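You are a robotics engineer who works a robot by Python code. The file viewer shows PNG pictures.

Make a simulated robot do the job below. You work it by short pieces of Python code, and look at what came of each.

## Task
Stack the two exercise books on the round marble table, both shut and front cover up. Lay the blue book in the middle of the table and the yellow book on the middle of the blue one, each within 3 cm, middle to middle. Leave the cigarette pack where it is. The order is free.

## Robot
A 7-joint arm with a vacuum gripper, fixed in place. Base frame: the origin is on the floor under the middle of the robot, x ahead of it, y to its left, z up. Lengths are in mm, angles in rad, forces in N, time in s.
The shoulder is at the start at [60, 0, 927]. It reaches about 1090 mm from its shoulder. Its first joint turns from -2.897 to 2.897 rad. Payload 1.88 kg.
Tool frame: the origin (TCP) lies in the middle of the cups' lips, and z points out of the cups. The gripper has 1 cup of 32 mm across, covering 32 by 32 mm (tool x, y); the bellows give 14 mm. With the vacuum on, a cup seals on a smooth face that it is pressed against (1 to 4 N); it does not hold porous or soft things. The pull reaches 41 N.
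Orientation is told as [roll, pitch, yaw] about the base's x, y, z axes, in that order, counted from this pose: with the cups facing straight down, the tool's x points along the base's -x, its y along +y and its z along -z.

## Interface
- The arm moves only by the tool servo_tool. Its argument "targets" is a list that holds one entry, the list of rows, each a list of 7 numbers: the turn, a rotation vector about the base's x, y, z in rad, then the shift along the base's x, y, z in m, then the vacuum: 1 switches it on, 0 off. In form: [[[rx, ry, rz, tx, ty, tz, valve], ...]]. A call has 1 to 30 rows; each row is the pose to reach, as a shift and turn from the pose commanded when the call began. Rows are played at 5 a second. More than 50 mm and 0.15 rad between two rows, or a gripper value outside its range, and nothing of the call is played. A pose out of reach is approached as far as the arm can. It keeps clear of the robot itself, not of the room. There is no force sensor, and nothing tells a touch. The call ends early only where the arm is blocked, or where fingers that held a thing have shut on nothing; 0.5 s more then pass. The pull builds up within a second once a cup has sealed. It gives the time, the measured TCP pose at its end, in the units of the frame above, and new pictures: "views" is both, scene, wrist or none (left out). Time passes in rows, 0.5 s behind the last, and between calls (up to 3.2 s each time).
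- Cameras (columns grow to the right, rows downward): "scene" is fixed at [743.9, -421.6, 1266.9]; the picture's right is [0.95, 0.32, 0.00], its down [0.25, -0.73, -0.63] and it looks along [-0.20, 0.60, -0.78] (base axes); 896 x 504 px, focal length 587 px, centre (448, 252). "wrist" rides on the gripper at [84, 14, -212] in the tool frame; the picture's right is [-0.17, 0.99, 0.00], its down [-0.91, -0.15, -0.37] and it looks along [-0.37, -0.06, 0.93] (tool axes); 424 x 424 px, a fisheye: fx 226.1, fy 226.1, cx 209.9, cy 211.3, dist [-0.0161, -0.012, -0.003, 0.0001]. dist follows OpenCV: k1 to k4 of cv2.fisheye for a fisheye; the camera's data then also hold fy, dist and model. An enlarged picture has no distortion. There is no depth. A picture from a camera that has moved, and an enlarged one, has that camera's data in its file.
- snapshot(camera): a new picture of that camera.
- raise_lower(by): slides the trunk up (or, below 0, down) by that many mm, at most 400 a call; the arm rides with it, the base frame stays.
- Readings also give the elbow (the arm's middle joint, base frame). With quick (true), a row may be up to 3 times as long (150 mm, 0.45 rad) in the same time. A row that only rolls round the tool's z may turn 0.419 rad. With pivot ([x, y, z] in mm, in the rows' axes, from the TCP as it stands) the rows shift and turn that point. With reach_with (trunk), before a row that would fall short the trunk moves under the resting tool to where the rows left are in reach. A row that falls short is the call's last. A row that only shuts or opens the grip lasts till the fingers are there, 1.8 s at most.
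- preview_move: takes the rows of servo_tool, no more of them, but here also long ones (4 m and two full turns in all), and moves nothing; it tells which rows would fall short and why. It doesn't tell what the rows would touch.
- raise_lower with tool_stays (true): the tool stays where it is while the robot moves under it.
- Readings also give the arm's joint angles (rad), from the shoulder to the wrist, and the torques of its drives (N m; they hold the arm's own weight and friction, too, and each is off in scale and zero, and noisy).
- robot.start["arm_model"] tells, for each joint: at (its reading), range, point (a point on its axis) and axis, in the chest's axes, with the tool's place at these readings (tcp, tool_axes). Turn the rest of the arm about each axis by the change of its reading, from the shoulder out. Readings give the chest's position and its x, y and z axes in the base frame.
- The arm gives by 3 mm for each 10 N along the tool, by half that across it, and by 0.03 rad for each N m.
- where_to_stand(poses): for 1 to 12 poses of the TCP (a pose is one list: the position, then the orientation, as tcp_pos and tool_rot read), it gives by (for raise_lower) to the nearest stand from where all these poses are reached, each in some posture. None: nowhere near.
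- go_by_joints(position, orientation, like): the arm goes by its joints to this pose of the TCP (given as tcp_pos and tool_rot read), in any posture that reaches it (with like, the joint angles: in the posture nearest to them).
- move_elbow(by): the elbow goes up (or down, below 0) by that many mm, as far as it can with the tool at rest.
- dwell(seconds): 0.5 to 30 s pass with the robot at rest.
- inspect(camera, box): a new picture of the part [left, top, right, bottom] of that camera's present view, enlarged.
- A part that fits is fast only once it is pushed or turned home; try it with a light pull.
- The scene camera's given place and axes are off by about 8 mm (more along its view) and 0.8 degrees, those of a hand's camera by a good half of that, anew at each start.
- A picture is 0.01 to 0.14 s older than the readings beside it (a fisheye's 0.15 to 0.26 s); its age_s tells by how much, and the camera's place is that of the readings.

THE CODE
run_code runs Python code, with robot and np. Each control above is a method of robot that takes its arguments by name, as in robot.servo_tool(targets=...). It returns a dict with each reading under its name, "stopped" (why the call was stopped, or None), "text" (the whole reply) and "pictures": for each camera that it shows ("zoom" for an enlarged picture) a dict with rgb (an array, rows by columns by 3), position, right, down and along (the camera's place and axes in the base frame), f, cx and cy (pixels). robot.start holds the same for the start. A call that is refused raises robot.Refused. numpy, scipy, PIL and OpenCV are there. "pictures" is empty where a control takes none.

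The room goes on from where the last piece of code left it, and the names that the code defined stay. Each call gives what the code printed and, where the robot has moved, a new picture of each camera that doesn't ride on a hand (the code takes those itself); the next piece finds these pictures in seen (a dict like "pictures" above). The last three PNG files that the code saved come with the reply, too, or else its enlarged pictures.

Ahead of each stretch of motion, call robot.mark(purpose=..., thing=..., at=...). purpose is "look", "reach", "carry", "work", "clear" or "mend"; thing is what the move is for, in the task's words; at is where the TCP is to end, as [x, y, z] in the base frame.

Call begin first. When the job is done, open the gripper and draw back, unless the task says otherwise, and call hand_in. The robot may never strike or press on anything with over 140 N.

Request:
begin()

```text
The code runs in /workdir/runs/start0.
t: 0.0
tcp_pos: [411.6, 389.2, 725.9]
tool_rot: [0.0, 0.001, 0.0]
joint angles: [-0.836, 0.257, 0.417, 1.597, -0.272, 1.018, 0.564]
joint torques: [-1.62, -24.71, -13.11, -8.63, 0.31, 0.04, -0.09]
elbow: [196.1, 153.4, 1250.4]
trunk travel left (down, up): [-370.0, 220.0]
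chest position: [-0.0, 0.6, 925.8]
chest axes: [[1.0, 0.0, -0.0003], [0.0, 1.0, -0.0011], [0.0003, 0.0011, 1.0]]
at 0 s; pictures: scene
```

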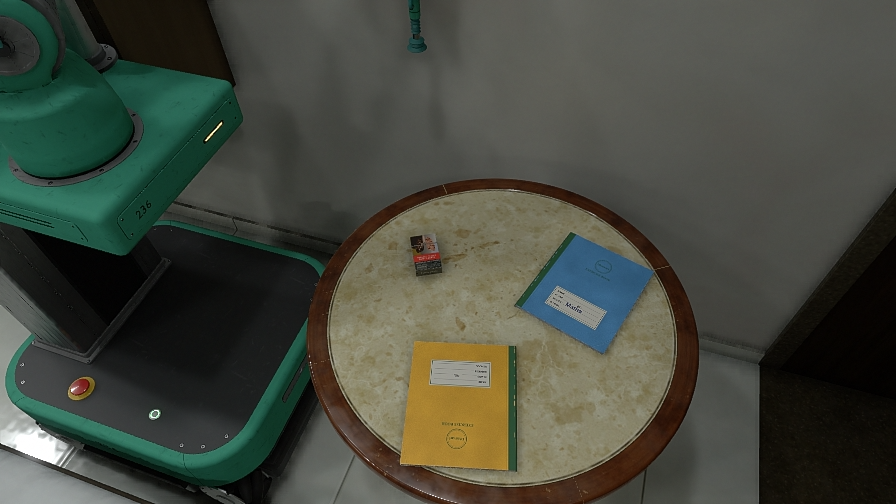

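```python
import cv2, json
from PIL import Image
print(robot.start.keys())
print(robot.start['arm_model'])
for k,v in robot.start['pictures'].items():
    print(k,{a:b for a,b in v.items() if a!='rgb'})
w=robot.snapshot(camera='wrist')
print(w['text'])
W0=w['pictures']['wrist']
print({a:b for a,b in W0.items() if a!='rgb'})
Image.fromarray(W0['rgb']).resize((848,848),Image.LANCZOS).save('w0.png')
z1=robot.inspect(camera='scene',box=[495,215,675,370])['pictures']['zoom']
z2=robot.inspect(camera='scene',box=[380,325,545,490])['pictures']['zoom']
Image.fromarray(z1['rgb']).save('z1.png');Image.fromarray(z2['rgb']).save('z2.png')
print({a:b for a,b in z1.items() if a!='rgb'},z1['rgb'].shape)
```

```text
dict_keys(['stopped', 'text', 't', 'tcp_pos', 'tool_rot', 'joint angles', 'joint torques', 'elbow', 'trunk travel left (down, up)', 'chest position', 'chest axes', 'pictures', 'arm_model'])
{'at': [-0.83619, 0.25639, 0.41713, 1.59785, -0.27175, 1.01683, 0.56444], 'range': [[-2.86234, 2.86234], [-1.46608, 2.05949], [-0.45379, 1.65806], [0.03491, 2.56563], [-2.86234, 2.86234], [-2.86234, 2.86234], [-3.00197, 3.00197]], 'point': [[59.8, -0.8, -172.4], [59.7, -1.0, 0.6], [93.4, 36.1, 192.4], [197.0, 150.7, 322.9], [276.8, 239.1, 274.3], [410.1, 386.8, 106.8], [410.1, 386.9, 36.8]], 'axis': [[0.0003, 0.0011, -1.0], [-0.7421, 0.6703, 0.0005], [-0.7421, 0.6703, 0.0005], [-0.7421, 0.6703, 0.0005], [0.5126, 0.568, -0.6439], [-0.463, 0.7322, -0.4995], [0.0002, 0.0011, -1.0]], 'slides': [False, False, False, False, False, False, False], 'tcp': [410.2, 387.1, -199.2], 'tool_axes': [[-1.0, 0.0, -0.0002], [0.0, 1.0, 0.0011], [0.0002, 0.0011, -1.0]]}
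scene {'position': array([ 743.9, -421.6, 1266.9]), 'right': array([0.9459, 0.3246, 0.    ]), 'down': array([ 0.2518, -0.734 , -0.6308]), 'along': array([-0.2047,  0.5966, -0.776 ]), 'f': 587.2, 'cx': 448.0, 'cy': 252.0, 'age_s': 0.095}
wrist {'position': array([326.2, 401.8, 937.2]), 'right': array([ 0.1652,  0.9863, -0.    ]), 'down': array([ 0.9144, -0.1532,  0.3748]), 'along': array([ 0.3696, -0.062 , -0.9271]), 'f': 226.1, 'cx': 209.9, 'cy': 211.3, 'fy': 226.1, 'dist': array([-0.0161, -0.012 , -0.003 ,  0.0001]), 'model': 'fisheye', 'age_s': 0.204}
taken
{'position': array([326.2, 401.8, 937.2]), 'right': array([ 0.1652,  0.9863, -0.    ]), 'down': array([ 0.9144, -0.1532,  0.3748]), 'along': array([ 0.3696, -0.062 , -0.9271]), 'f': 226.1, 'cx': 209.9, 'cy': 211.3, 'fy': 226.1, 'dist': array([-0.0161, -0.012 , -0.003 ,  0.0001]), 'model': 'fisheye', 'age_s': 0.204}
{'position': array([ 743.9, -421.6, 1266.9]), 'right': array([0.9459, 0.3246, 0.    ]), 'down': array([ 0.2518, -0.734 , -0.6308]), 'along': array([-0.2047,  0.5966, -0.776 ]), 'f': 1909.4, 'cx': 2.5, 'cy': 120.3, 'age_s': 0.095} (504, 896, 3)
at 0 s; pictures: w0.png, z1.png, z2.png
```

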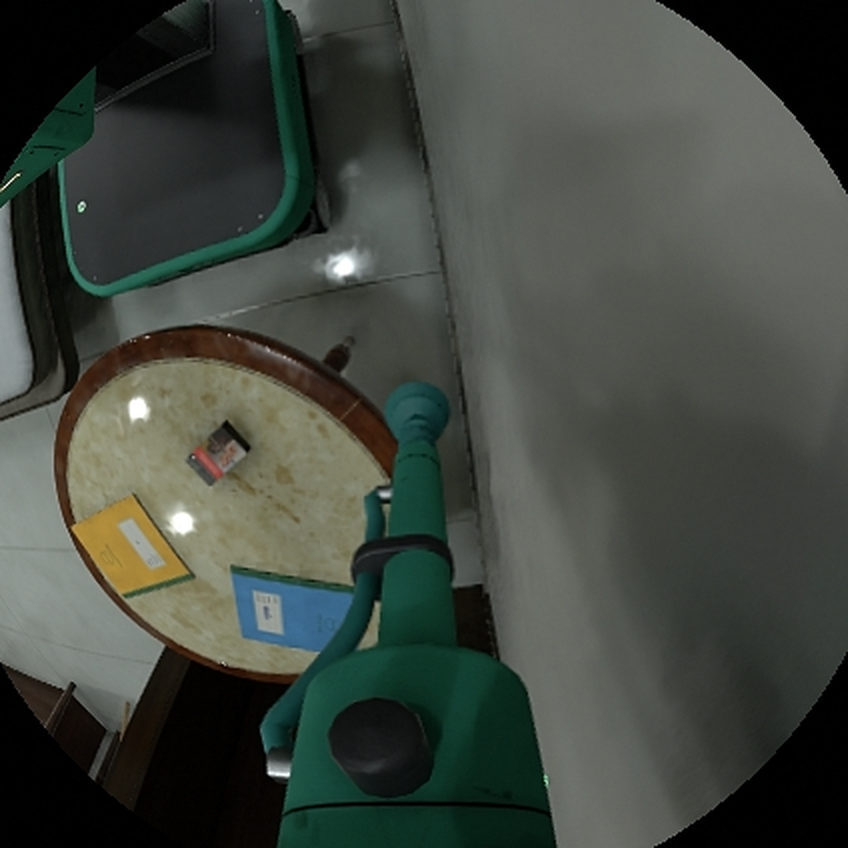

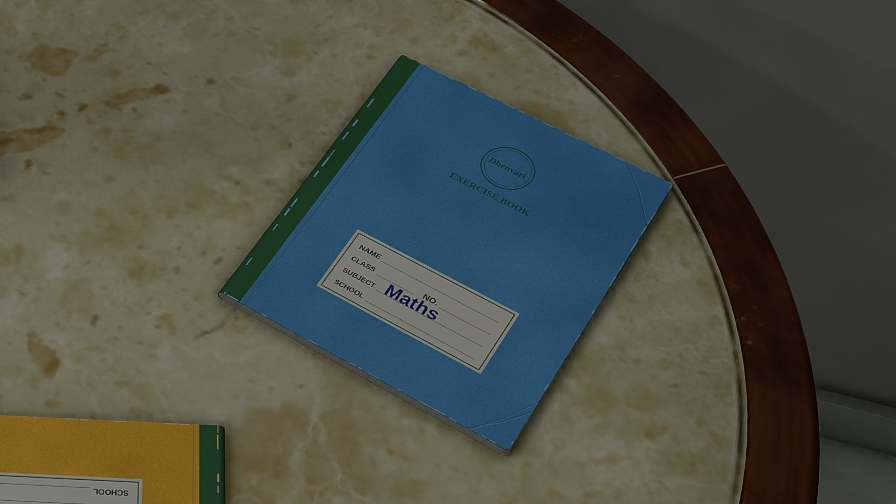

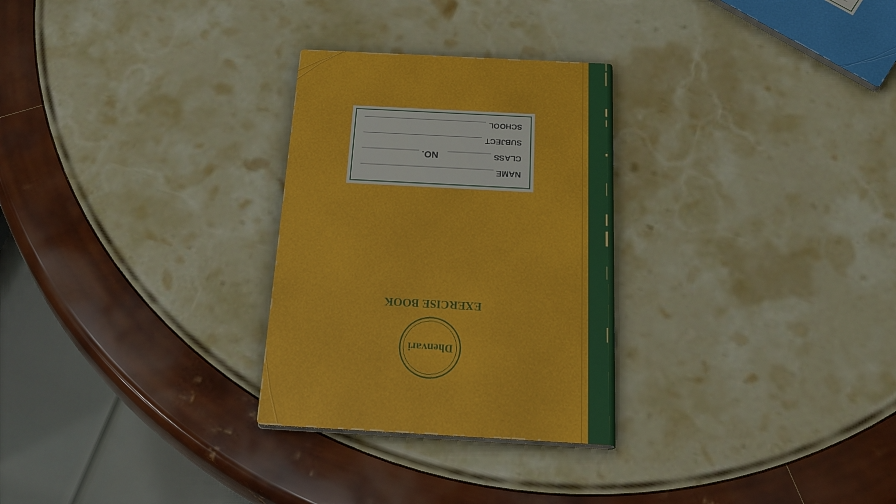

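```python
S0=robot.start['pictures']['scene']
wz1=robot.inspect(camera='wrist',box=[25,235,105,310])['pictures']['zoom']
wz2=robot.inspect(camera='wrist',box=[105,265,190,340])['pictures']['zoom']
wz3=robot.inspect(camera='wrist',box=[20,150,210,350])['pictures']['zoom']
for n,z in (('wz1',wz1),('wz2',wz2),('wz3',wz3)):
    Image.fromarray(z['rgb']).resize((848,848),Image.LANCZOS).save(n+'.png');print({a:b for a,b in z.items() if a!='rgb'},z['rgb'].shape)
```

```text
{'position': array([326.2, 401.8, 937.2]), 'right': array([ 0.1652,  0.9863, -0.    ]), 'down': array([ 0.9144, -0.1532,  0.3748]), 'along': array([ 0.3696, -0.062 , -0.9271]), 'f': 577.1, 'cx': 715.2, 'cy': -12.1, 'age_s': 0.204} (424, 424, 3)
{'position': array([326.2, 401.8, 937.2]), 'right': array([ 0.1652,  0.9863, -0.    ]), 'down': array([ 0.9144, -0.1532,  0.3748]), 'along': array([ 0.3696, -0.062 , -0.9271]), 'f': 862.9, 'cx': 501.6, 'cy': -200.8, 'age_s': 0.204} (424, 424, 3)
{'position': array([326.2, 401.8, 937.2]), 'right': array([ 0.1652,  0.9863, -0.    ]), 'down': array([ 0.9144, -0.1532,  0.3748]), 'along': array([ 0.3696, -0.062 , -0.9271]), 'f': 278.2, 'cx': 423.6, 'cy': 111.1, 'age_s': 0.204} (424, 424, 3)
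at 0 s; pictures: wz1.png, wz2.png, wz3.png
```

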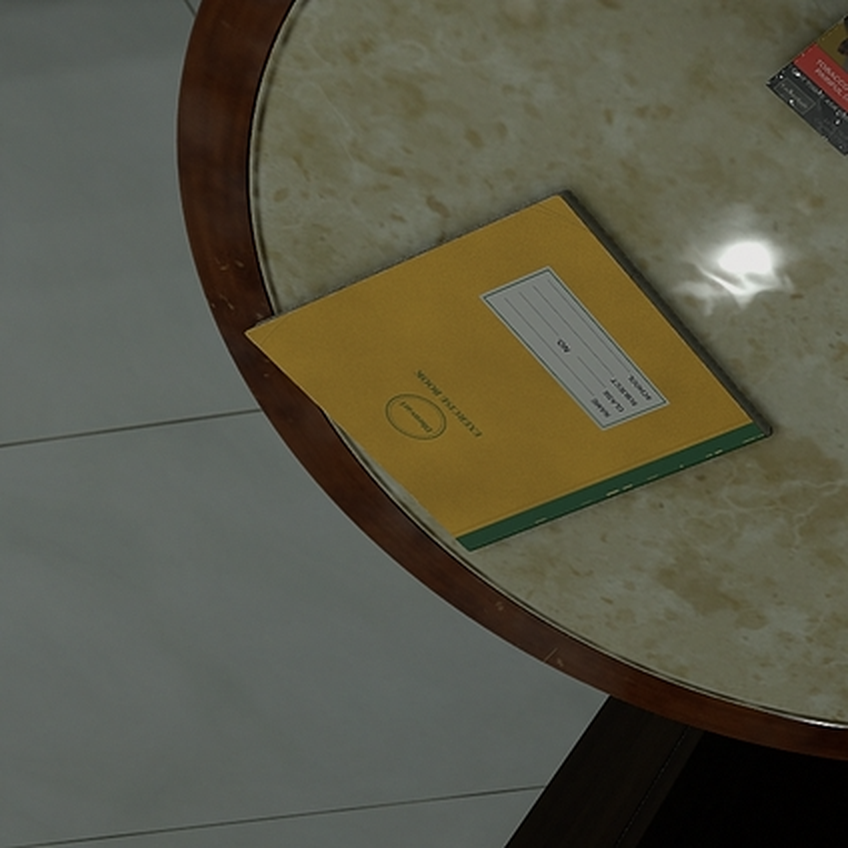

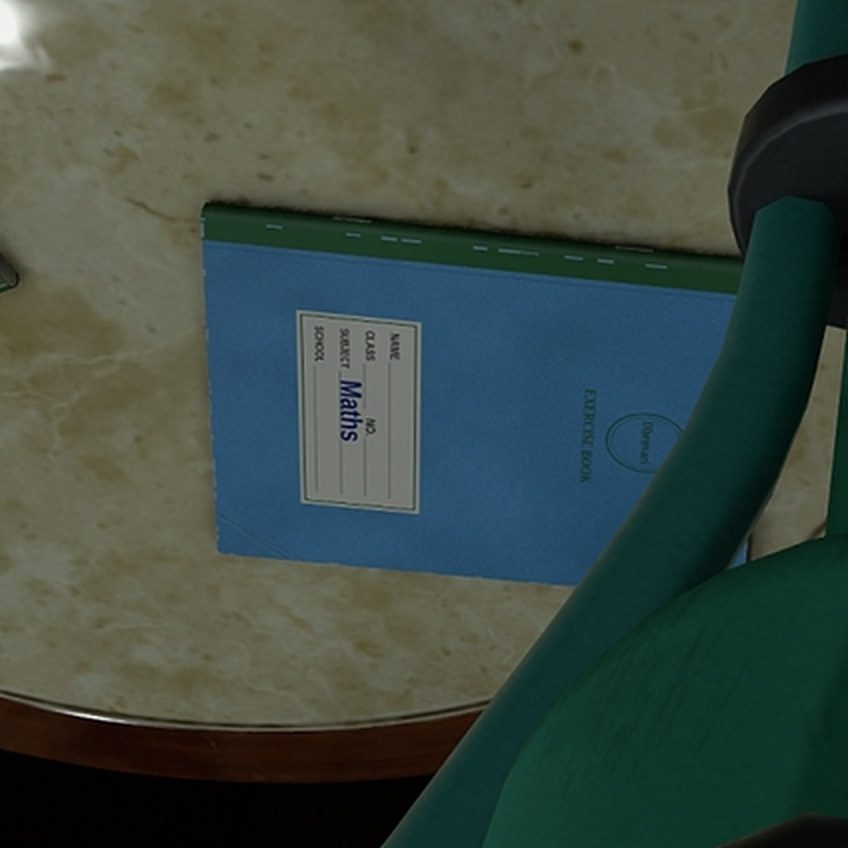

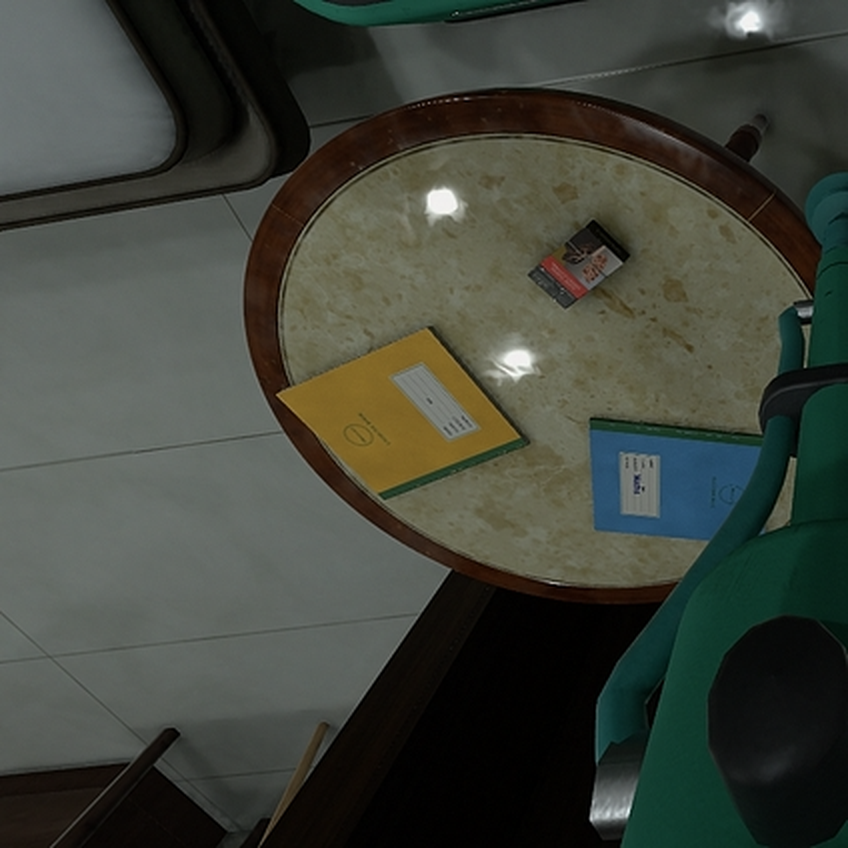

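```python
def ray(p,u,v):
    if p.get('model')=='fisheye':
        K=np.array([[p['f'],0,p['cx']],[0,p['fy'],p['cy']],[0,0,1.]])
        x,y=cv2.fisheye.undistortPoints(np.array([[[u,v]]],float),K,np.array(p['dist'],float))[0,0]
    else:
        x=(u-p['cx'])/p['f'];y=(v-p['cy'])/p['f']
    d=p['along']+x*p['right']+y*p['down']
    return np.array(p['position'],float),d/np.linalg.norm(d)
def tri(rs):
    A=np.zeros((3,3));b=np.zeros(3)
    for o,d in rs:
        M=np.eye(3)-np.outer(d,d);A+=M;b+=M@o
    X=np.linalg.solve(A,b)
    return X,[np.linalg.norm(np.cross(X-o,d)) for o,d in rs]
def onz(p,u,v,z):
    o,d=ray(p,u,v);return o+d*(z-o[2])/d[2]
np.set_printoptions(precision=1,suppress=True)
Ypairs=[((301,50),(559,195)),((257,424),(245,333)),((612,445),(470,550)),((611,64),(765,434)),((353,105),(550,267)),((535,114),(670,403)),((534,192),(603,430)),((346,183),(480,295)),((430,347.5),(416,417))]
Bpairs=[((510,448),(218,552)),((240,302),(203,240)),((358,229),(422,322)),((520,312),(419,515)),((481,374),(301,504)),((317,285),(296,310))]
for a,b in Ypairs:
    print('Y',*tri([ray(z2,*a),ray(wz1,b[0]/2,b[1]/2)]))
for a,b in Bpairs:
    print('B',*tri([ray(z1,*a),ray(wz2,b[0]/2,b[1]/2)]))
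zc=robot.inspect(camera='scene',box=[370,0,470,84])['pictures']['zoom']
Image.fromarray(zc['rgb']).save('zc.png')
def proj(p,X):
    d=np.array(X,float)-p['position']
    x,y,z=d@p['right'],d@p['down'],d@p['along']
    if p.get('model')=='fisheye':
        r=np.hypot(x,y);th=np.arctan2(r,z);k=p['dist']
        td=th*(1+k[0]*th**2+k[1]*th**4+k[2]*th**6+k[3]*th**8)
        return np.array([p['cx']+p['f']*td*x/r,p['cy']+p['fy']*td*y/r])
    return np.array([p['cx']+p['f']*x/z,p['cy']+p['f']*y/z])
print(proj(zc,robot.start['tcp_pos']))
zt=robot.inspect(camera='scene',box=[290,165,720,504])['pictures']['zoom']
Image.fromarray(zt['rgb']).save('zt.png')
zb=robot.inspect(camera='scene',box=[480,430,540,490])['pictures']['zoom']
Image.fromarray(zb['rgb']).save('zb.png')
```

```text
Y [544.4 -17.3 504.7] [np.float64(7.463919418100709), np.float64(7.463919418100724)]
Y [ 591.1 -193.   504.5] [np.float64(8.234642307138326), np.float64(8.234642307138461)]
Y [ 735.5 -154.6  505.7] [np.float64(8.83462977504841), np.float64(8.834629775048512)]
Y [688.7  21.1 505.8] [np.float64(8.976825825243324), np.float64(8.976825825243491)]
Y [579.  -37.8 505.2] [np.float64(7.333016273553417), np.float64(7.333016273553407)]
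Y [662. -16. 506.] [np.float64(8.187781823801883), np.float64(8.18778182380182)]
Y [672.6 -54.5 505.8] [np.float64(8.400262645169297), np.float64(8.400262645169235)]
Y [589.1 -76.7 504.4] [np.float64(7.8829407253858115), np.float64(7.882940725385646)]
Y [ 650.2 -138.9  505.5] [np.float64(8.418055335891054), np.float64(8.418055335890786)]
B [813.7  48.9 508.4] [np.float64(9.297630260626374), np.float64(9.297630260626534)]
B [680.4  88.9 506.4] [np.float64(7.707547562433613), np.float64(7.707547562433867)]
B [724.6 147.9 506.9] [np.float64(7.849221009682226), np.float64(7.849221009682101)]
B [806.9 122.9 508.8] [np.float64(8.501210961268564), np.float64(8.501210961268587)]
B [795.6  84.1 508. ] [np.float64(8.223270444789996), np.float64(8.22327044479002)]
B [712.9 109.3 507. ] [np.float64(7.946642602361489), np.float64(7.946642602361449)]
[430.6 287.9]
at 0 s; pictures: zc.png, zt.png, zb.png
```

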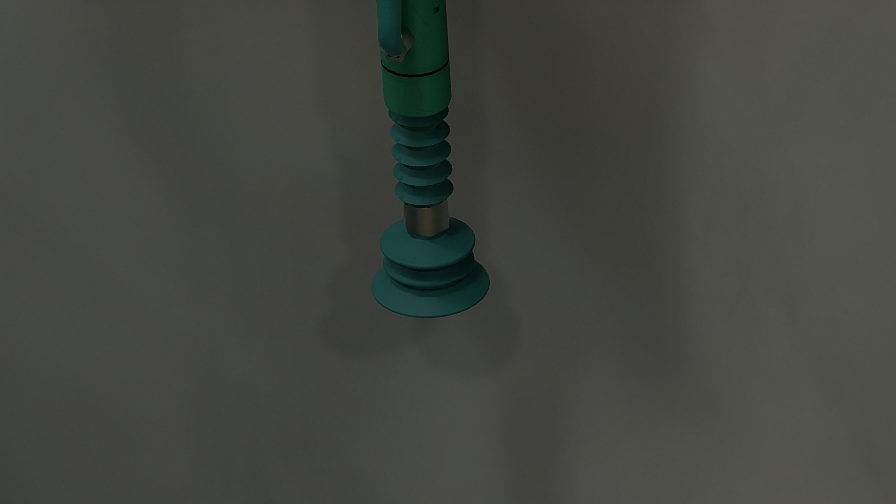

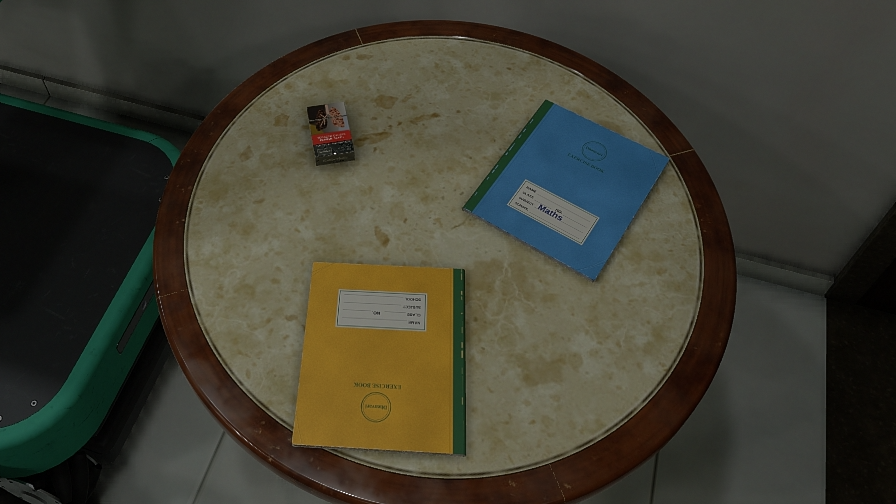

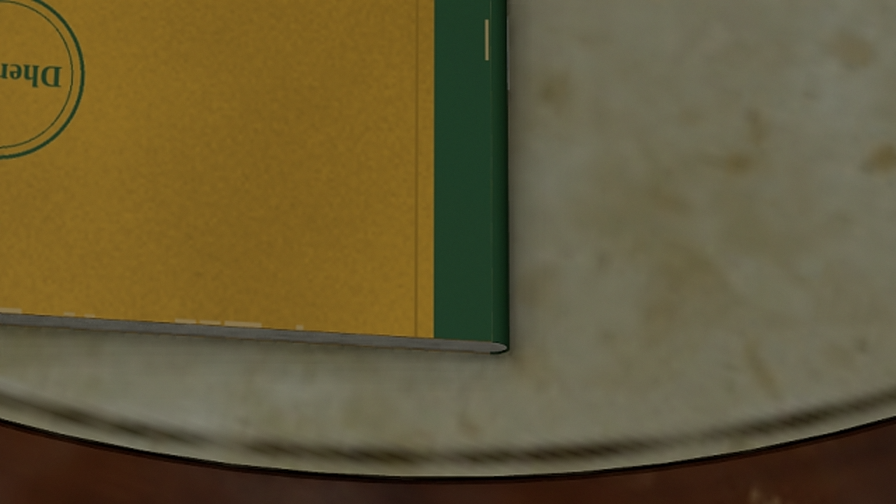

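```python
def ortho(p,z,x0=300,x1=1000,y0=-300,y1=400,s=1.4):
    xs=np.arange(x0,x1,1/s);ys=np.arange(y1,y0,-1/s)
    X,Y=np.meshgrid(xs,ys)
    P=np.stack([X,Y,np.full_like(X,z)],-1)
    uv=proj(p,P)
    return cv2.remap(p['rgb'],uv[0].astype(np.float32),uv[1].astype(np.float32),cv2.INTER_CUBIC)
def table_fit(p,z,c=(640,55)):
    c=np.array(c,float)
    for it in range(2):
        pts=[]
        for a in np.linspace(0,2*np.pi,180,endpoint=False):
            r=np.arange(215,300,0.5)
            P=np.stack([c[0]+r*np.cos(a),c[1]+r*np.sin(a),np.full_like(r,z)],-1)
            uv=proj(p,P)
            col=cv2.remap(p['rgb'],uv[0][None].astype(np.float32),uv[1][None].astype(np.float32),cv2.INTER_LINEAR)[0].astype(float)
            m=(col[:,0]>1.45*col[:,1])&(col[:,1]<45)
            idx=np.where(np.convolve(m,np.ones(6),'valid')>=6)[0]
            if len(idx): pts.append(P[idx[0],:2])
        pts=np.array(pts)
        from scipy.optimize import least_squares
        r=least_squares(lambda q:np.linalg.norm(pts-q[:2],axis=1)-q[2],[*c,260],loss='soft_l1')
        c=r.x[:2]
    return r.x,np.median(np.abs(r.fun))
print(table_fit(zt,500))
o=ortho(zt,503)
Image.fromarray(np.clip(o*1.6,0,255).astype(np.uint8)).save('o.png')
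for n,z,pp in (('B',z1,[(219,293),(404,54),(672,181),(510,448)]),('Y',z2,[(301,50),(257,424),(614,445),(613,64)])):
    P=np.array([onz(z,*q,506) for q in pp]);print(n,P,P.mean(0),[np.linalg.norm(P[i]-P[i-1]) for i in range(4)])
wc=robot.inspect(camera='wrist',box=[175,170,245,240])['pictures']['zoom']
Image.fromarray(wc['rgb']).resize((848,848),Image.LANCZOS).save('wc.png')
print(proj(wc,robot.start['tcp_pos'])*2, wc['f'])
```

```text
(array([656.7,  84.1, 268.2]), np.float64(1.3759328265043393))
B [[675.7  96.3 506. ]
 [729.2 275.  506. ]
 [872.9 235.1 506. ]
 [821.3  57.6 506. ]] [774.8 166.  506. ] [np.float64(150.64060721995904), np.float64(186.51173095879022), np.float64(149.1021259393609), np.float64(184.88441108848582)]
Y [[ 551.5  -14.7  506. ]
 [ 598.9 -190.1  506. ]
 [ 743.9 -149.7  506. ]
 [ 697.    27.   506. ]] [647.8 -81.9 506. ] [np.float64(151.4131900878626), np.float64(181.70784954208375), np.float64(150.521729998505), np.float64(182.78543256702488)]
[441.8 510.9] 1342.7
at 0 s; pictures: o.png, wc.png
```

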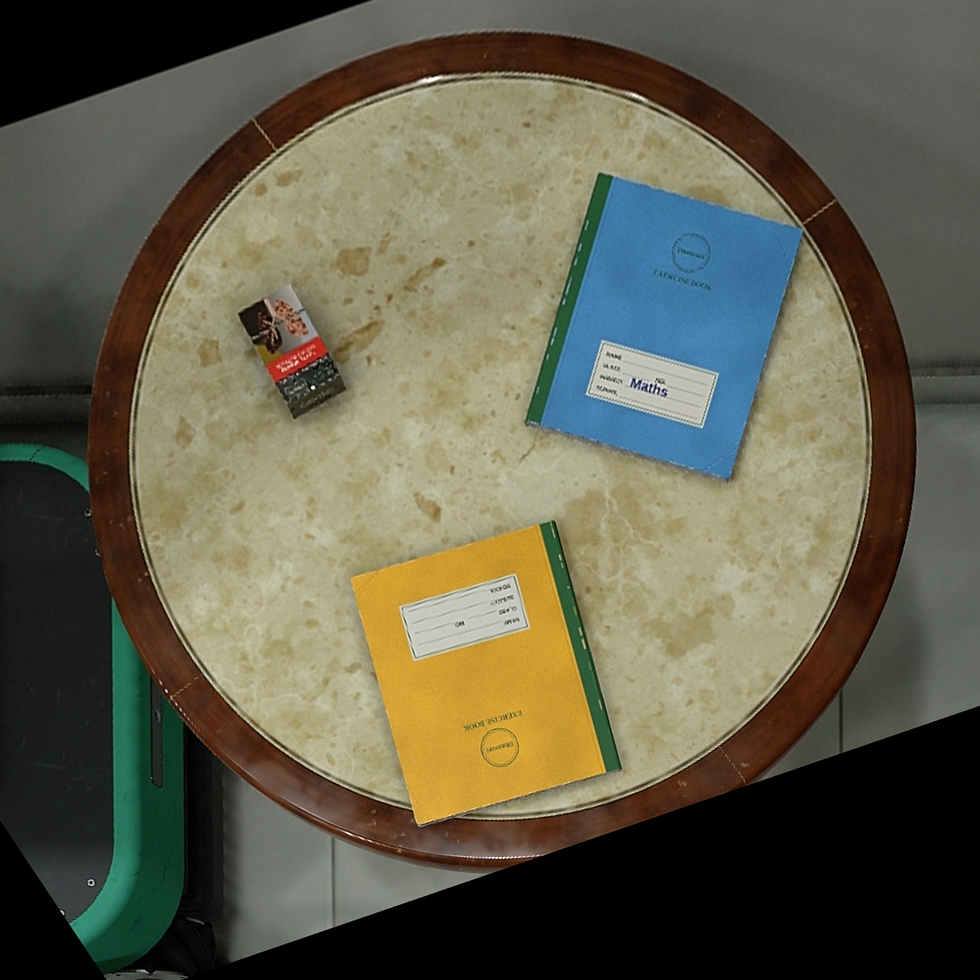

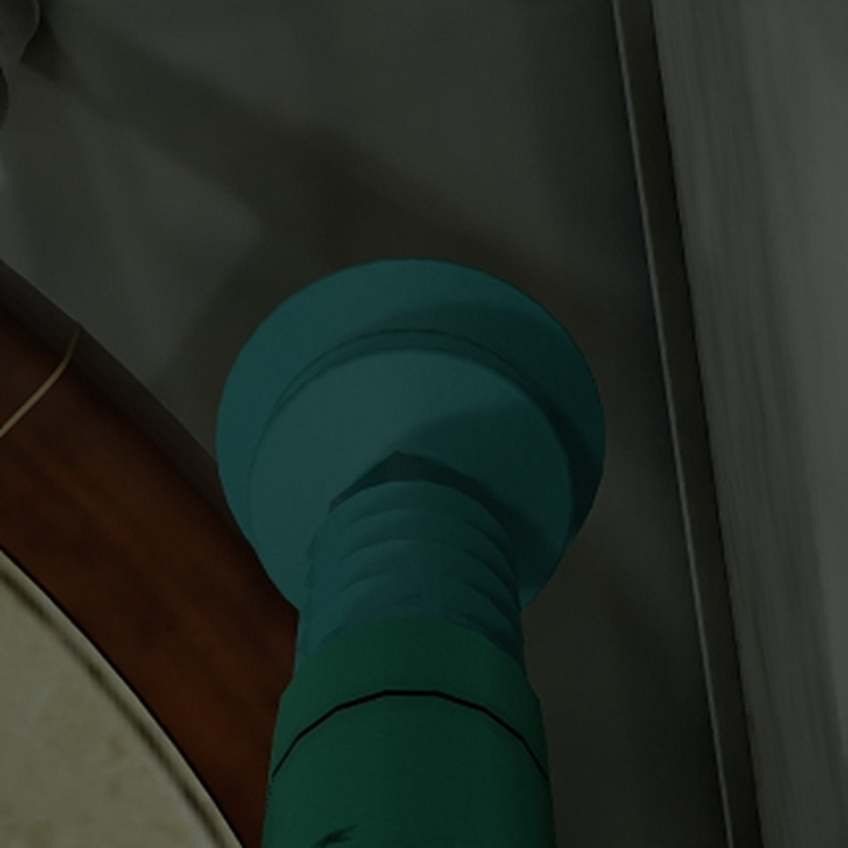

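```python
from scipy.spatial.transform import Rotation as Rot
from scipy.optimize import least_squares
cmdP=np.array([410.6,388.0,725.8]);cmdR=Rot.identity()
def ease(n):
    t=np.arange(1,n+1)/n
    return 0.5-0.5*np.cos(np.pi*t)
def mkrows(poses):
    return [[*map(float,(R*cmdR.inv()).as_rotvec()),*map(float,(np.array(P)-cmdP)/1000),v] for P,R,v in poses]
def play(poses,views='none'):
    global cmdP,cmdR
    rows=mkrows(poses)
    r=robot.servo_tool(targets=[rows],views=views)
    cmdP=np.array(poses[-1][0],float);cmdR=poses[-1][1]
    print(r['text'],'\nstopped',r['stopped'],'cmd',cmdP)
    return r
def yaw(d): return Rot.from_euler('z',d,degrees=True)
goal=np.array([734,166,560.])
P0=cmdP.copy();C=np.array([690,196,660.])
poses=[((1-s)**2*P0+2*s*(1-s)*C+s*s*goal,yaw(0),0) for s in ease(16)]
print([round(np.linalg.norm(poses[i][0]-poses[i-1][0])) for i in range(1,len(poses))])
pv=robot.preview_move(targets=[mkrows(poses)]);print(pv['text'])
```

```text
[19, 30, 39, 45, 47, 47, 44, 39, 33, 27, 21, 16, 11, 7, 2]
every row is in reach
at 0 s; pictures: scene
```

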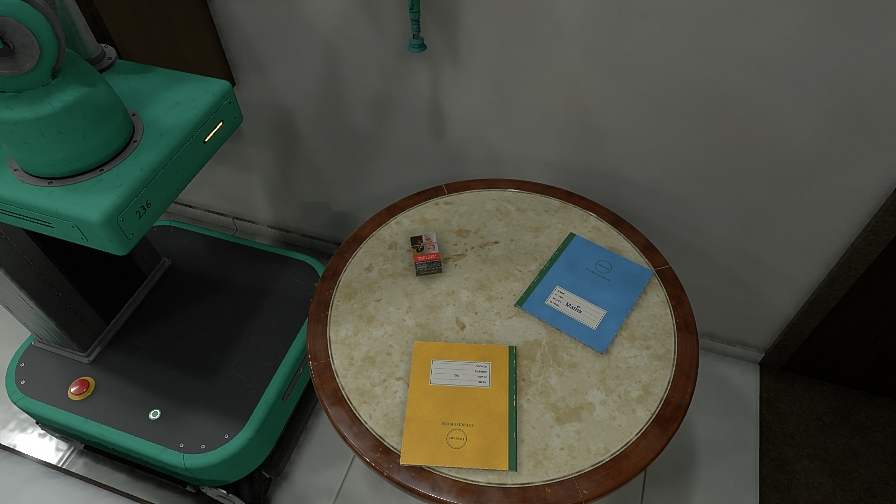

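```python
robot.mark(purpose='reach',thing='blue book',at=[734,166,505])
r1=play(poses,views='wrist')
W1=r1['pictures']['wrist']
Image.fromarray(W1['rgb']).resize((848,848),Image.LANCZOS).save('w1.png')
w1z=robot.inspect(camera='wrist',box=[110,120,310,320])['pictures']['zoom']
Image.fromarray(w1z['rgb']).resize((848,848),Image.LANCZOS).save('w1z.png')
u,v=proj(S0,cmdP)
zc1=robot.inspect(camera='scene',box=[int(u-50),int(v-42),int(u+50),int(v+42)])['pictures']['zoom']
Image.fromarray(zc1['rgb']).save('zc1.png')
print(proj(zc1,r1['tcp_pos']),W1['position'])
```

```text
t: 4.3
tcp_pos: [733.9, 165.2, 561.0]
tool_rot: [0.0, 0.001, 0.0]
joint angles: [-0.241, 0.962, 0.283, 0.972, -0.293, 1.084, -0.051]
joint torques: [-1.73, -36.39, -14.96, -8.84, 0.2, 0.12, -0.16]
elbow: [414.6, 87.1, 1066.8]
joints allow a turn about the tool's z of: [2.967, -2.967]
trunk travel left (down, up): [-370.0, 220.0]
chest position: [0.3, 0.7, 926.0]
chest axes: [[1.0, 0.0, -0.0011], [0.0, 1.0, -0.0007], [0.0011, 0.0007, 1.0]] 
stopped None cmd [734. 166. 560.]
[448.7 257.2] [648.8 178.9 773.1]
at 4 s; pictures: scene, w1.png, w1z.png, zc1.png
```

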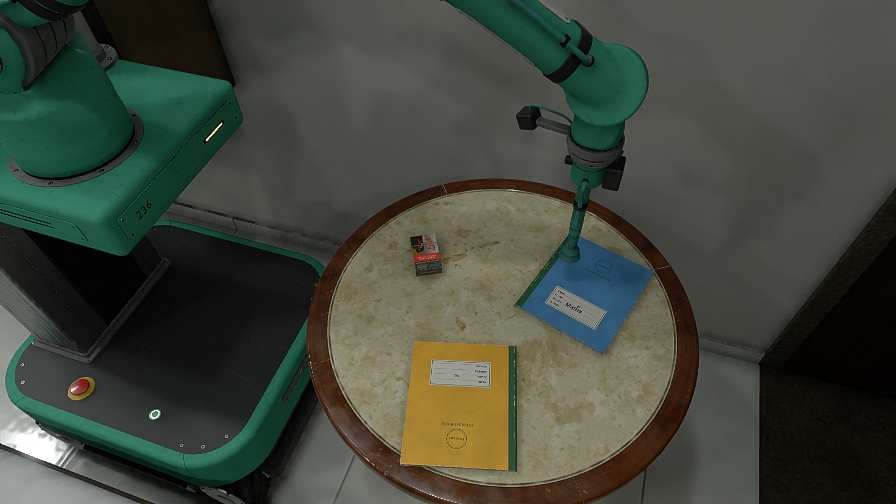

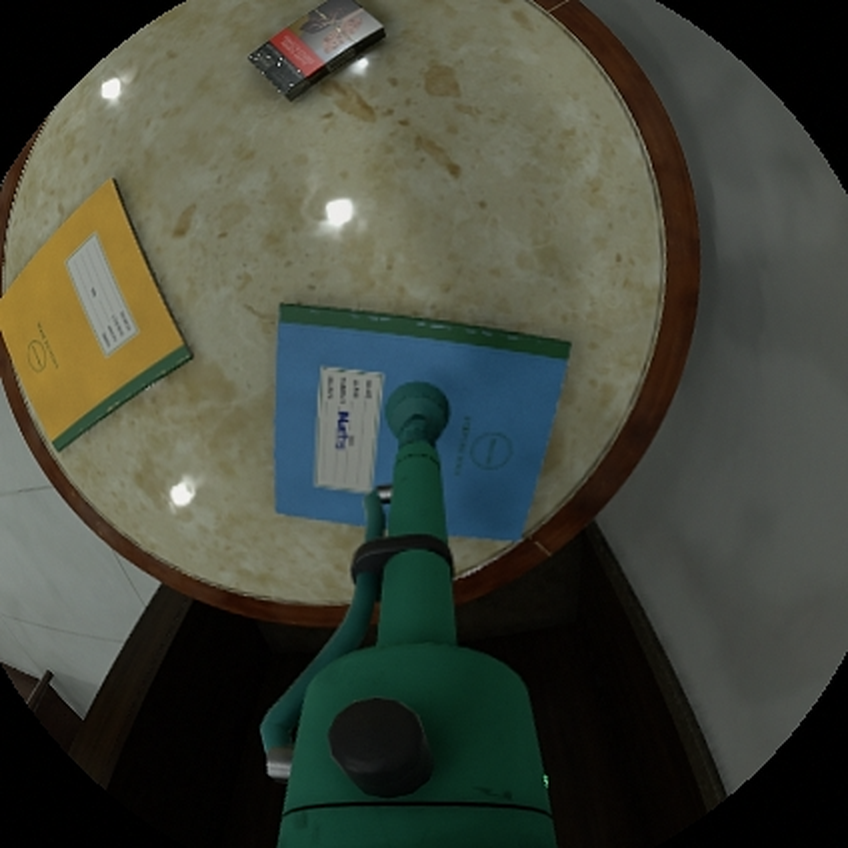

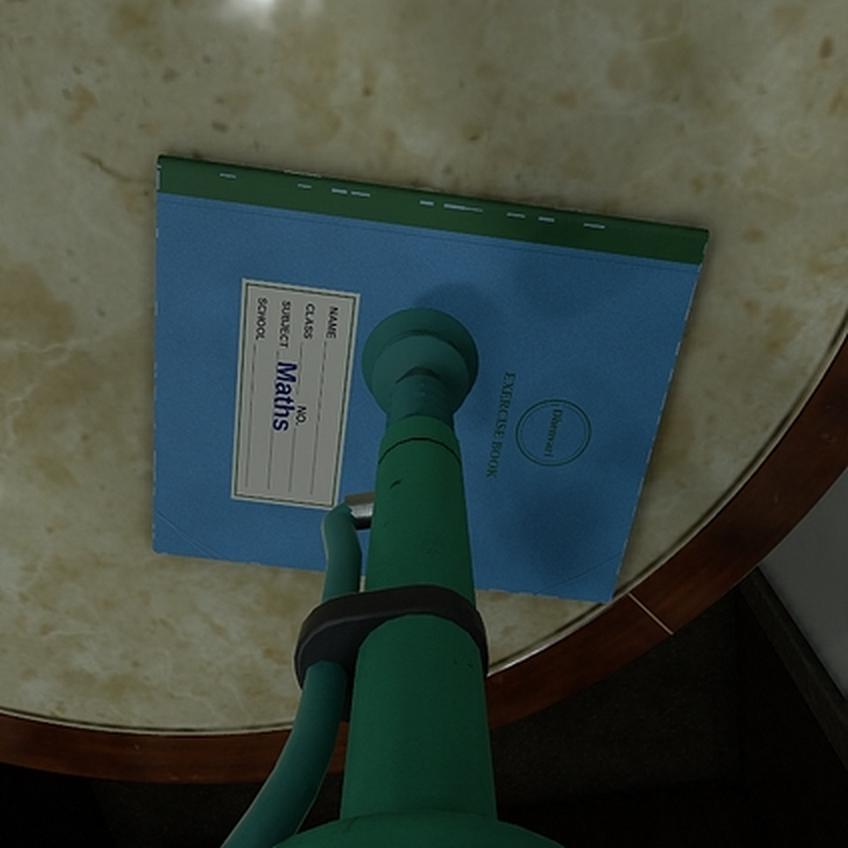

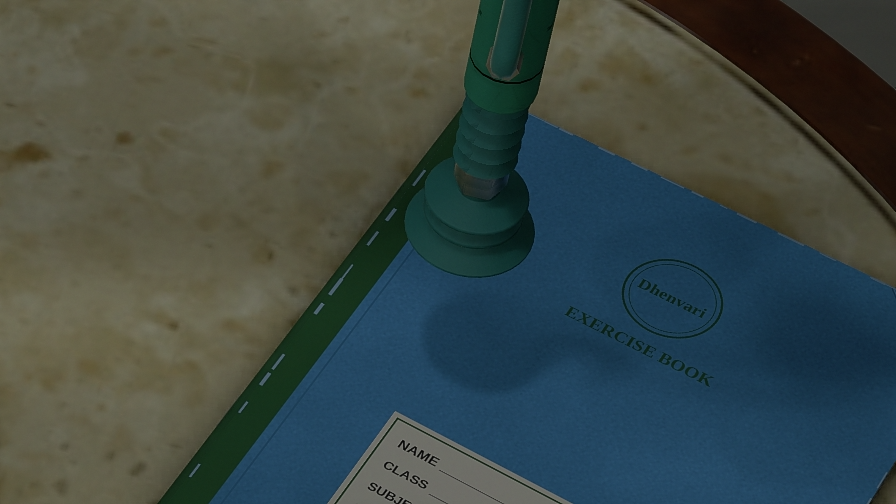

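```python
def corr(p,q):
    R=np.stack([p['right'],p['down'],p['along']],1)
    R2=R@Rot.from_rotvec(q[:3]).as_matrix()
    d=dict(p);d['position']=p['position']+R@q[3:6];d['right'],d['down'],d['along']=R2.T
    return d
h=lambda a:(a[0]/2-.25,a[1]/2-.25)
obs=[] # point id, pic, cam, uv, sigma(rad)
for i,(a,b) in enumerate(Ypairs):
    obs+=[(f'Y{i}',z2,'s',a,.0008),(f'Y{i}',wz1,'w0',h(b),.001)]
for i,(a,b) in enumerate(Bpairs):
    obs+=[(f'B{i}',z1,'s',a,.0008),(f'B{i}',wz2,'w0',h(b),.001)]
for k,b in {'B0':(153,551),'B1':(158,193),'B2':(361,293),'B4':(231,499),'B5':(242,278),'B6':(612,602),'B7':(702,264),'B8':(553.5,432)}.items():
    obs.append((k,w1z,'w1',h(b),.0015))
for k,a in {'B6':(672,181),'B7':(420,63),'B8':(508,167.5)}.items(): obs.append((k,z1,'s',a,.0008))
for k,b in {'Y0':(112,179),'Y4':(95,233),'Y5':(139,335),'Y6':(107,357),'Y7':(66,262)}.items(): obs.append((k,W1,'w1',h(b),.003))
ids=sorted({o[0] for o in obs})
T0=np.array([410.9,388.4,725.6]);T1=np.array([733.8,165.5,560.8])
cups=[(T0,zc,'s',(431,284.5),.0008),(T1,zc1,'s',(470,230.5),.0008),(T0,wc,'w0',h((411,438)),.002),(T1,w1z,'w1',h((420.5,361.5)),.002)]
def cams(x): return {'s':x[0:6],'w0':x[6:12]+x[12:18],'w1':x[6:12]+x[18:24]}
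def pts(x): return {k:np.array([x[26+2*i],x[27+2*i],x[24] if k[0]=='B' else x[25]]) for i,k in enumerate(ids)}
def res(x):
    c=cams(x);P=pts(x);r=[]
    for k,p,cn,uv,s in obs:
        o,d=ray(corr(p,c[cn]),*uv);e=P[k]-o;r+=list(np.cross(d,e/np.linalg.norm(e))/s)
    for X,p,cn,uv,s in cups:
        o,d=ray(corr(p,c[cn]),*uv);e=X-o;r+=list(np.cross(d,e/np.linalg.norm(e))/s)
    r+=list(x[0:3]/.012)+list(x[3:6]/np.array([7,7,12]))+list(x[6:9]/.008)+list(x[9:12]/np.array([4,4,6]))
    r+=list(x[12:15]/.001)+list(x[15:18]/.7)+list(x[18:21]/.001)+list(x[21:24]/.7)+[(x[24]-x[25])/1.5]
    return np.array(r)
x0=np.zeros(26+2*len(ids));x0[24:26]=506
for i,k in enumerate(ids):
    o=[o for o in obs if o[0]==k and o[2]=='s'][0];x0[26+2*i:28+2*i]=onz(o[1],*o[3],506)[:2]
sol=least_squares(res,x0,loss='soft_l1',x_scale='jac');x=sol.x
cov=np.linalg.inv(sol.jac.T@sol.jac)
print(sol.cost,np.degrees(x[:3]),x[3:6],np.degrees(x[6:9]),x[9:12],x[24:26],np.sqrt(np.diag(cov))[24:26])
qs=x[:6].copy();qw=x[6:12].copy();zB,zY=x[24:26]
print(table_fit(corr(zt,qs),zB-6))
book={}
for n,z,pp,zz in (('B',z1,[(219,293),(404,54),(672,181),(510,448)],zB),('Y',z2,[(613,64),(614,445),(257,424),(301,50)],zY)):
    P=np.array([onz(corr(z,qs),*q,zz) for q in pp]);book[n]=P;print(n,P,P.mean(0),np.array([np.linalg.norm(P[i]-P[i-1]) for i in range(4)]))
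zp=robot.inspect(camera='scene',box=[385,215,470,299])['pictures']['zoom']
Image.fromarray(zp['rgb']).save('zp.png')
ze=robot.inspect(camera='scene',box=[505,280,625,364])['pictures']['zoom']
Image.fromarray(np.clip(ze['rgb']*1.7,0,255).astype(np.uint8)).save('ze.png')
Image.fromarray(ortho(corr(W1,qw),zB-6)).save('ow.png')
```

```text
11.035411937428929 [ 0.2 -0.4  0.9] [ 0.8  7.8 -2. ] [-0.1  0.1 -0.2] [1.9 5.3 0.5] [506.3 506. ] [1.  1.2]
(array([650.4,  75.5, 267.4]), np.float64(0.4441083143640583))
B [[670.9  87.6 506.3]
 [725.6 264.2 506.3]
 [867.9 221.6 506.3]
 [815.4  46.5 506.3]] [770.  155.  506.3] [150.2 184.9 148.5 182.8]
Y [[ 691.7   18.4  506. ]
 [ 737.  -158.1  506. ]
 [ 592.  -196.6  506. ]
 [ 545.8  -20.8  506. ]] [641.6 -89.3 506. ] [151.1 182.3 150.1 181.8]
at 4 s; pictures: zp.png, ze.png, ow.png
```

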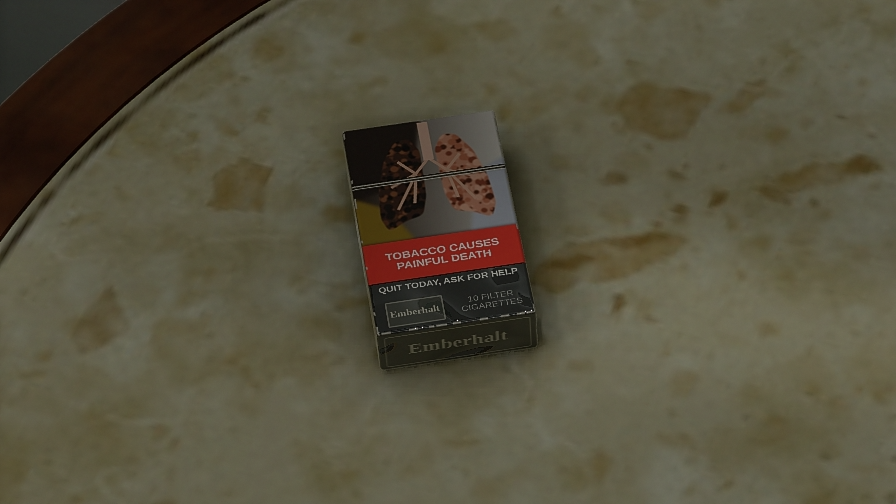

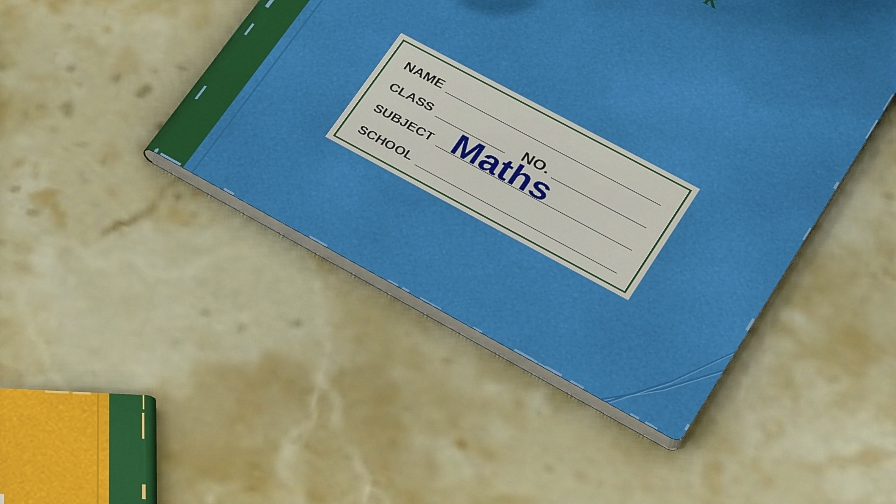

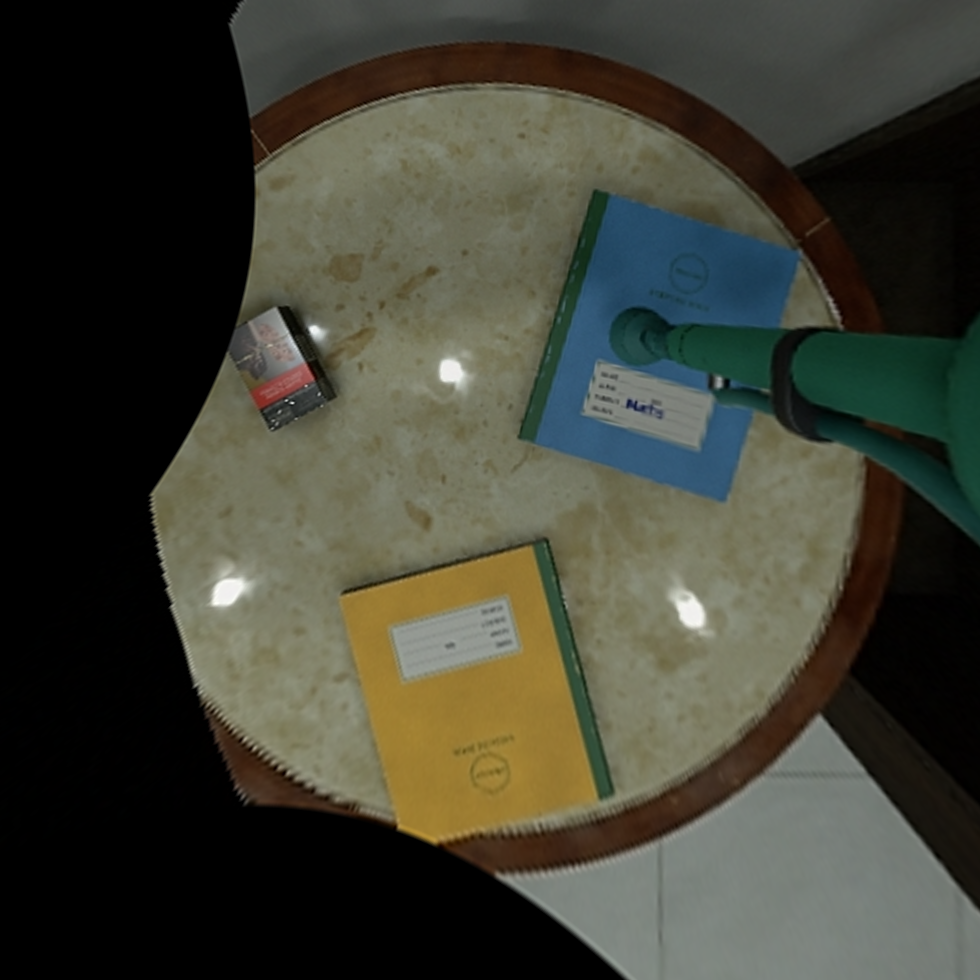

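```python
TC=np.array([650.4,75.5])
P0=cmdP.copy();G=np.array([734.5,165.5,501.])
robot.mark(purpose='reach',thing='blue book',at=G.tolist())
poses=[(P0+(G-P0)*s,yaw(0),int(s>0.8)) for s in ease(6)]
r2=play(poses)
def sz(box,name,g=1.6):
    z=robot.inspect(camera='scene',box=box)['pictures']['zoom']
    Image.fromarray(np.clip(z['rgb']*g,0,255).astype(np.uint8)).save(name);return z
def wz(box,name,g=1.4):
    z=robot.inspect(camera='wrist',box=box)['pictures']['zoom']
    Image.fromarray(np.clip(z['rgb']*g,0,255).astype(np.uint8)).resize((848,848),Image.LANCZOS).save(name);return z
a=sz([505,235,665,360],'a.png');b=wz([175,170,245,240],'b.png')
```

```text
t: 5.8
tcp_pos: [732.2, 165.8, 503.5]
tool_rot: [0.0, 0.001, 0.0]
joint angles: [-0.243, 1.063, 0.297, 0.913, -0.272, 1.018, -0.028]
joint torques: [-2.08, -0.33, 3.74, 5.3, 0.48, -0.18, -0.12]
elbow: [423.1, 91.2, 1026.9]
joints allow a turn about the tool's z of: [2.967, -2.967]
trunk travel left (down, up): [-370.0, 220.0]
chest position: [0.1, 1.1, 926.8]
chest axes: [[1.0, 0.0, 0.0007], [0.0, 1.0, -0.0003], [-0.0007, 0.0003, 1.0]] 
stopped None cmd [734.5 165.5 501. ]
at 6 s; pictures: scene, a.png, b.png
```

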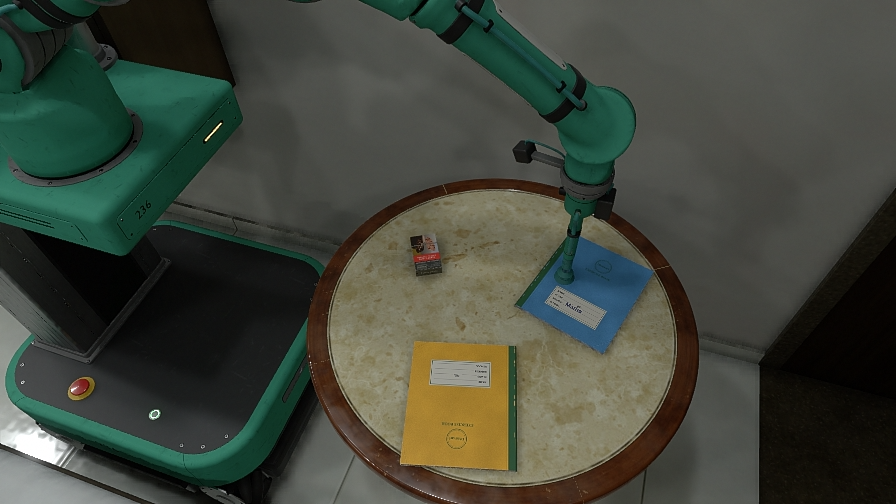

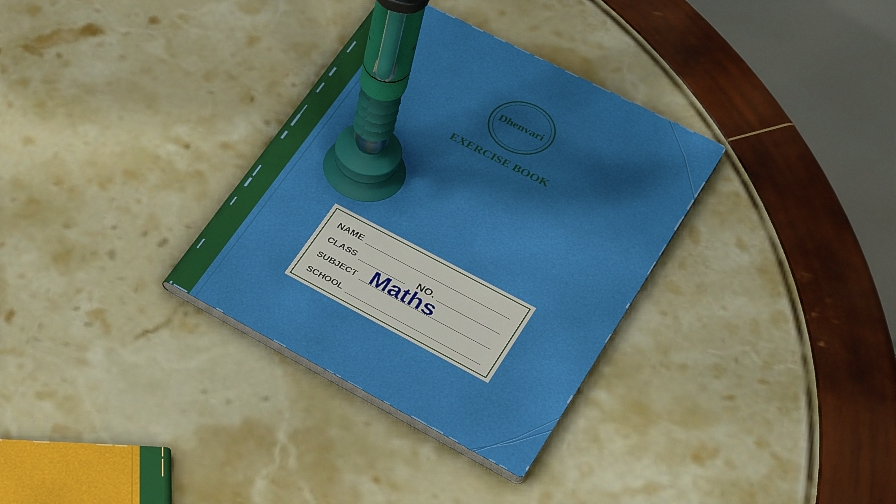

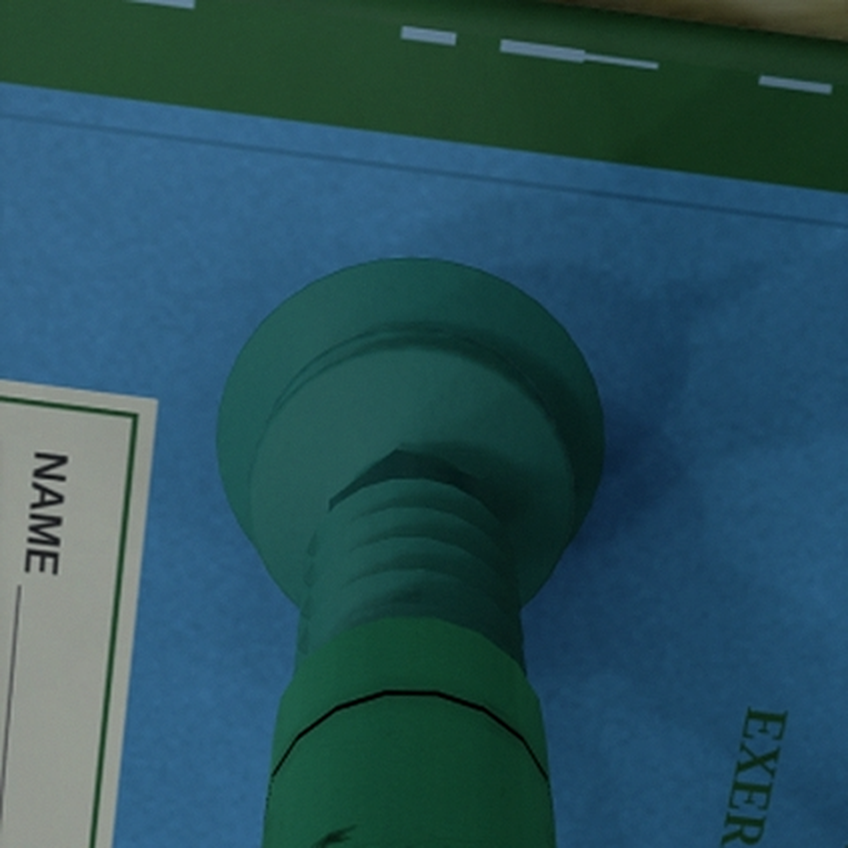

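```python
P0=cmdP.copy();G=np.array([734.5,165.5,517.])
robot.mark(purpose='carry',thing='blue book',at=G.tolist())
poses=[(P0+(G-P0)*s,yaw(0),1) for s in ease(4)]
r3=play(poses)
a=sz([495,225,675,365],'a.png');b=wz([100,110,320,330],'b.png');c=sz([505,275,625,359],'c.png')
```

```text
t: 7.8
tcp_pos: [735.3, 165.1, 517.2]
tool_rot: [0.0, 0.001, 0.0]
joint angles: [-0.239, 1.042, 0.291, 0.922, -0.279, 1.038, -0.038]
joint torques: [-1.92, -2.57, 2.34, 4.89, 0.14, -0.01, -0.13]
elbow: [421.1, 89.0, 1034.5]
joints allow a turn about the tool's z of: [2.967, -2.967]
trunk travel left (down, up): [-370.0, 220.0]
chest position: [0.3, 1.2, 926.8]
chest axes: [[1.0, 0.0, 0.0004], [0.0, 1.0, -0.0004], [-0.0004, 0.0004, 1.0]] 
stopped None cmd [734.5 165.5 517. ]
at 8 s; pictures: scene, a.png, b.png, c.png
```

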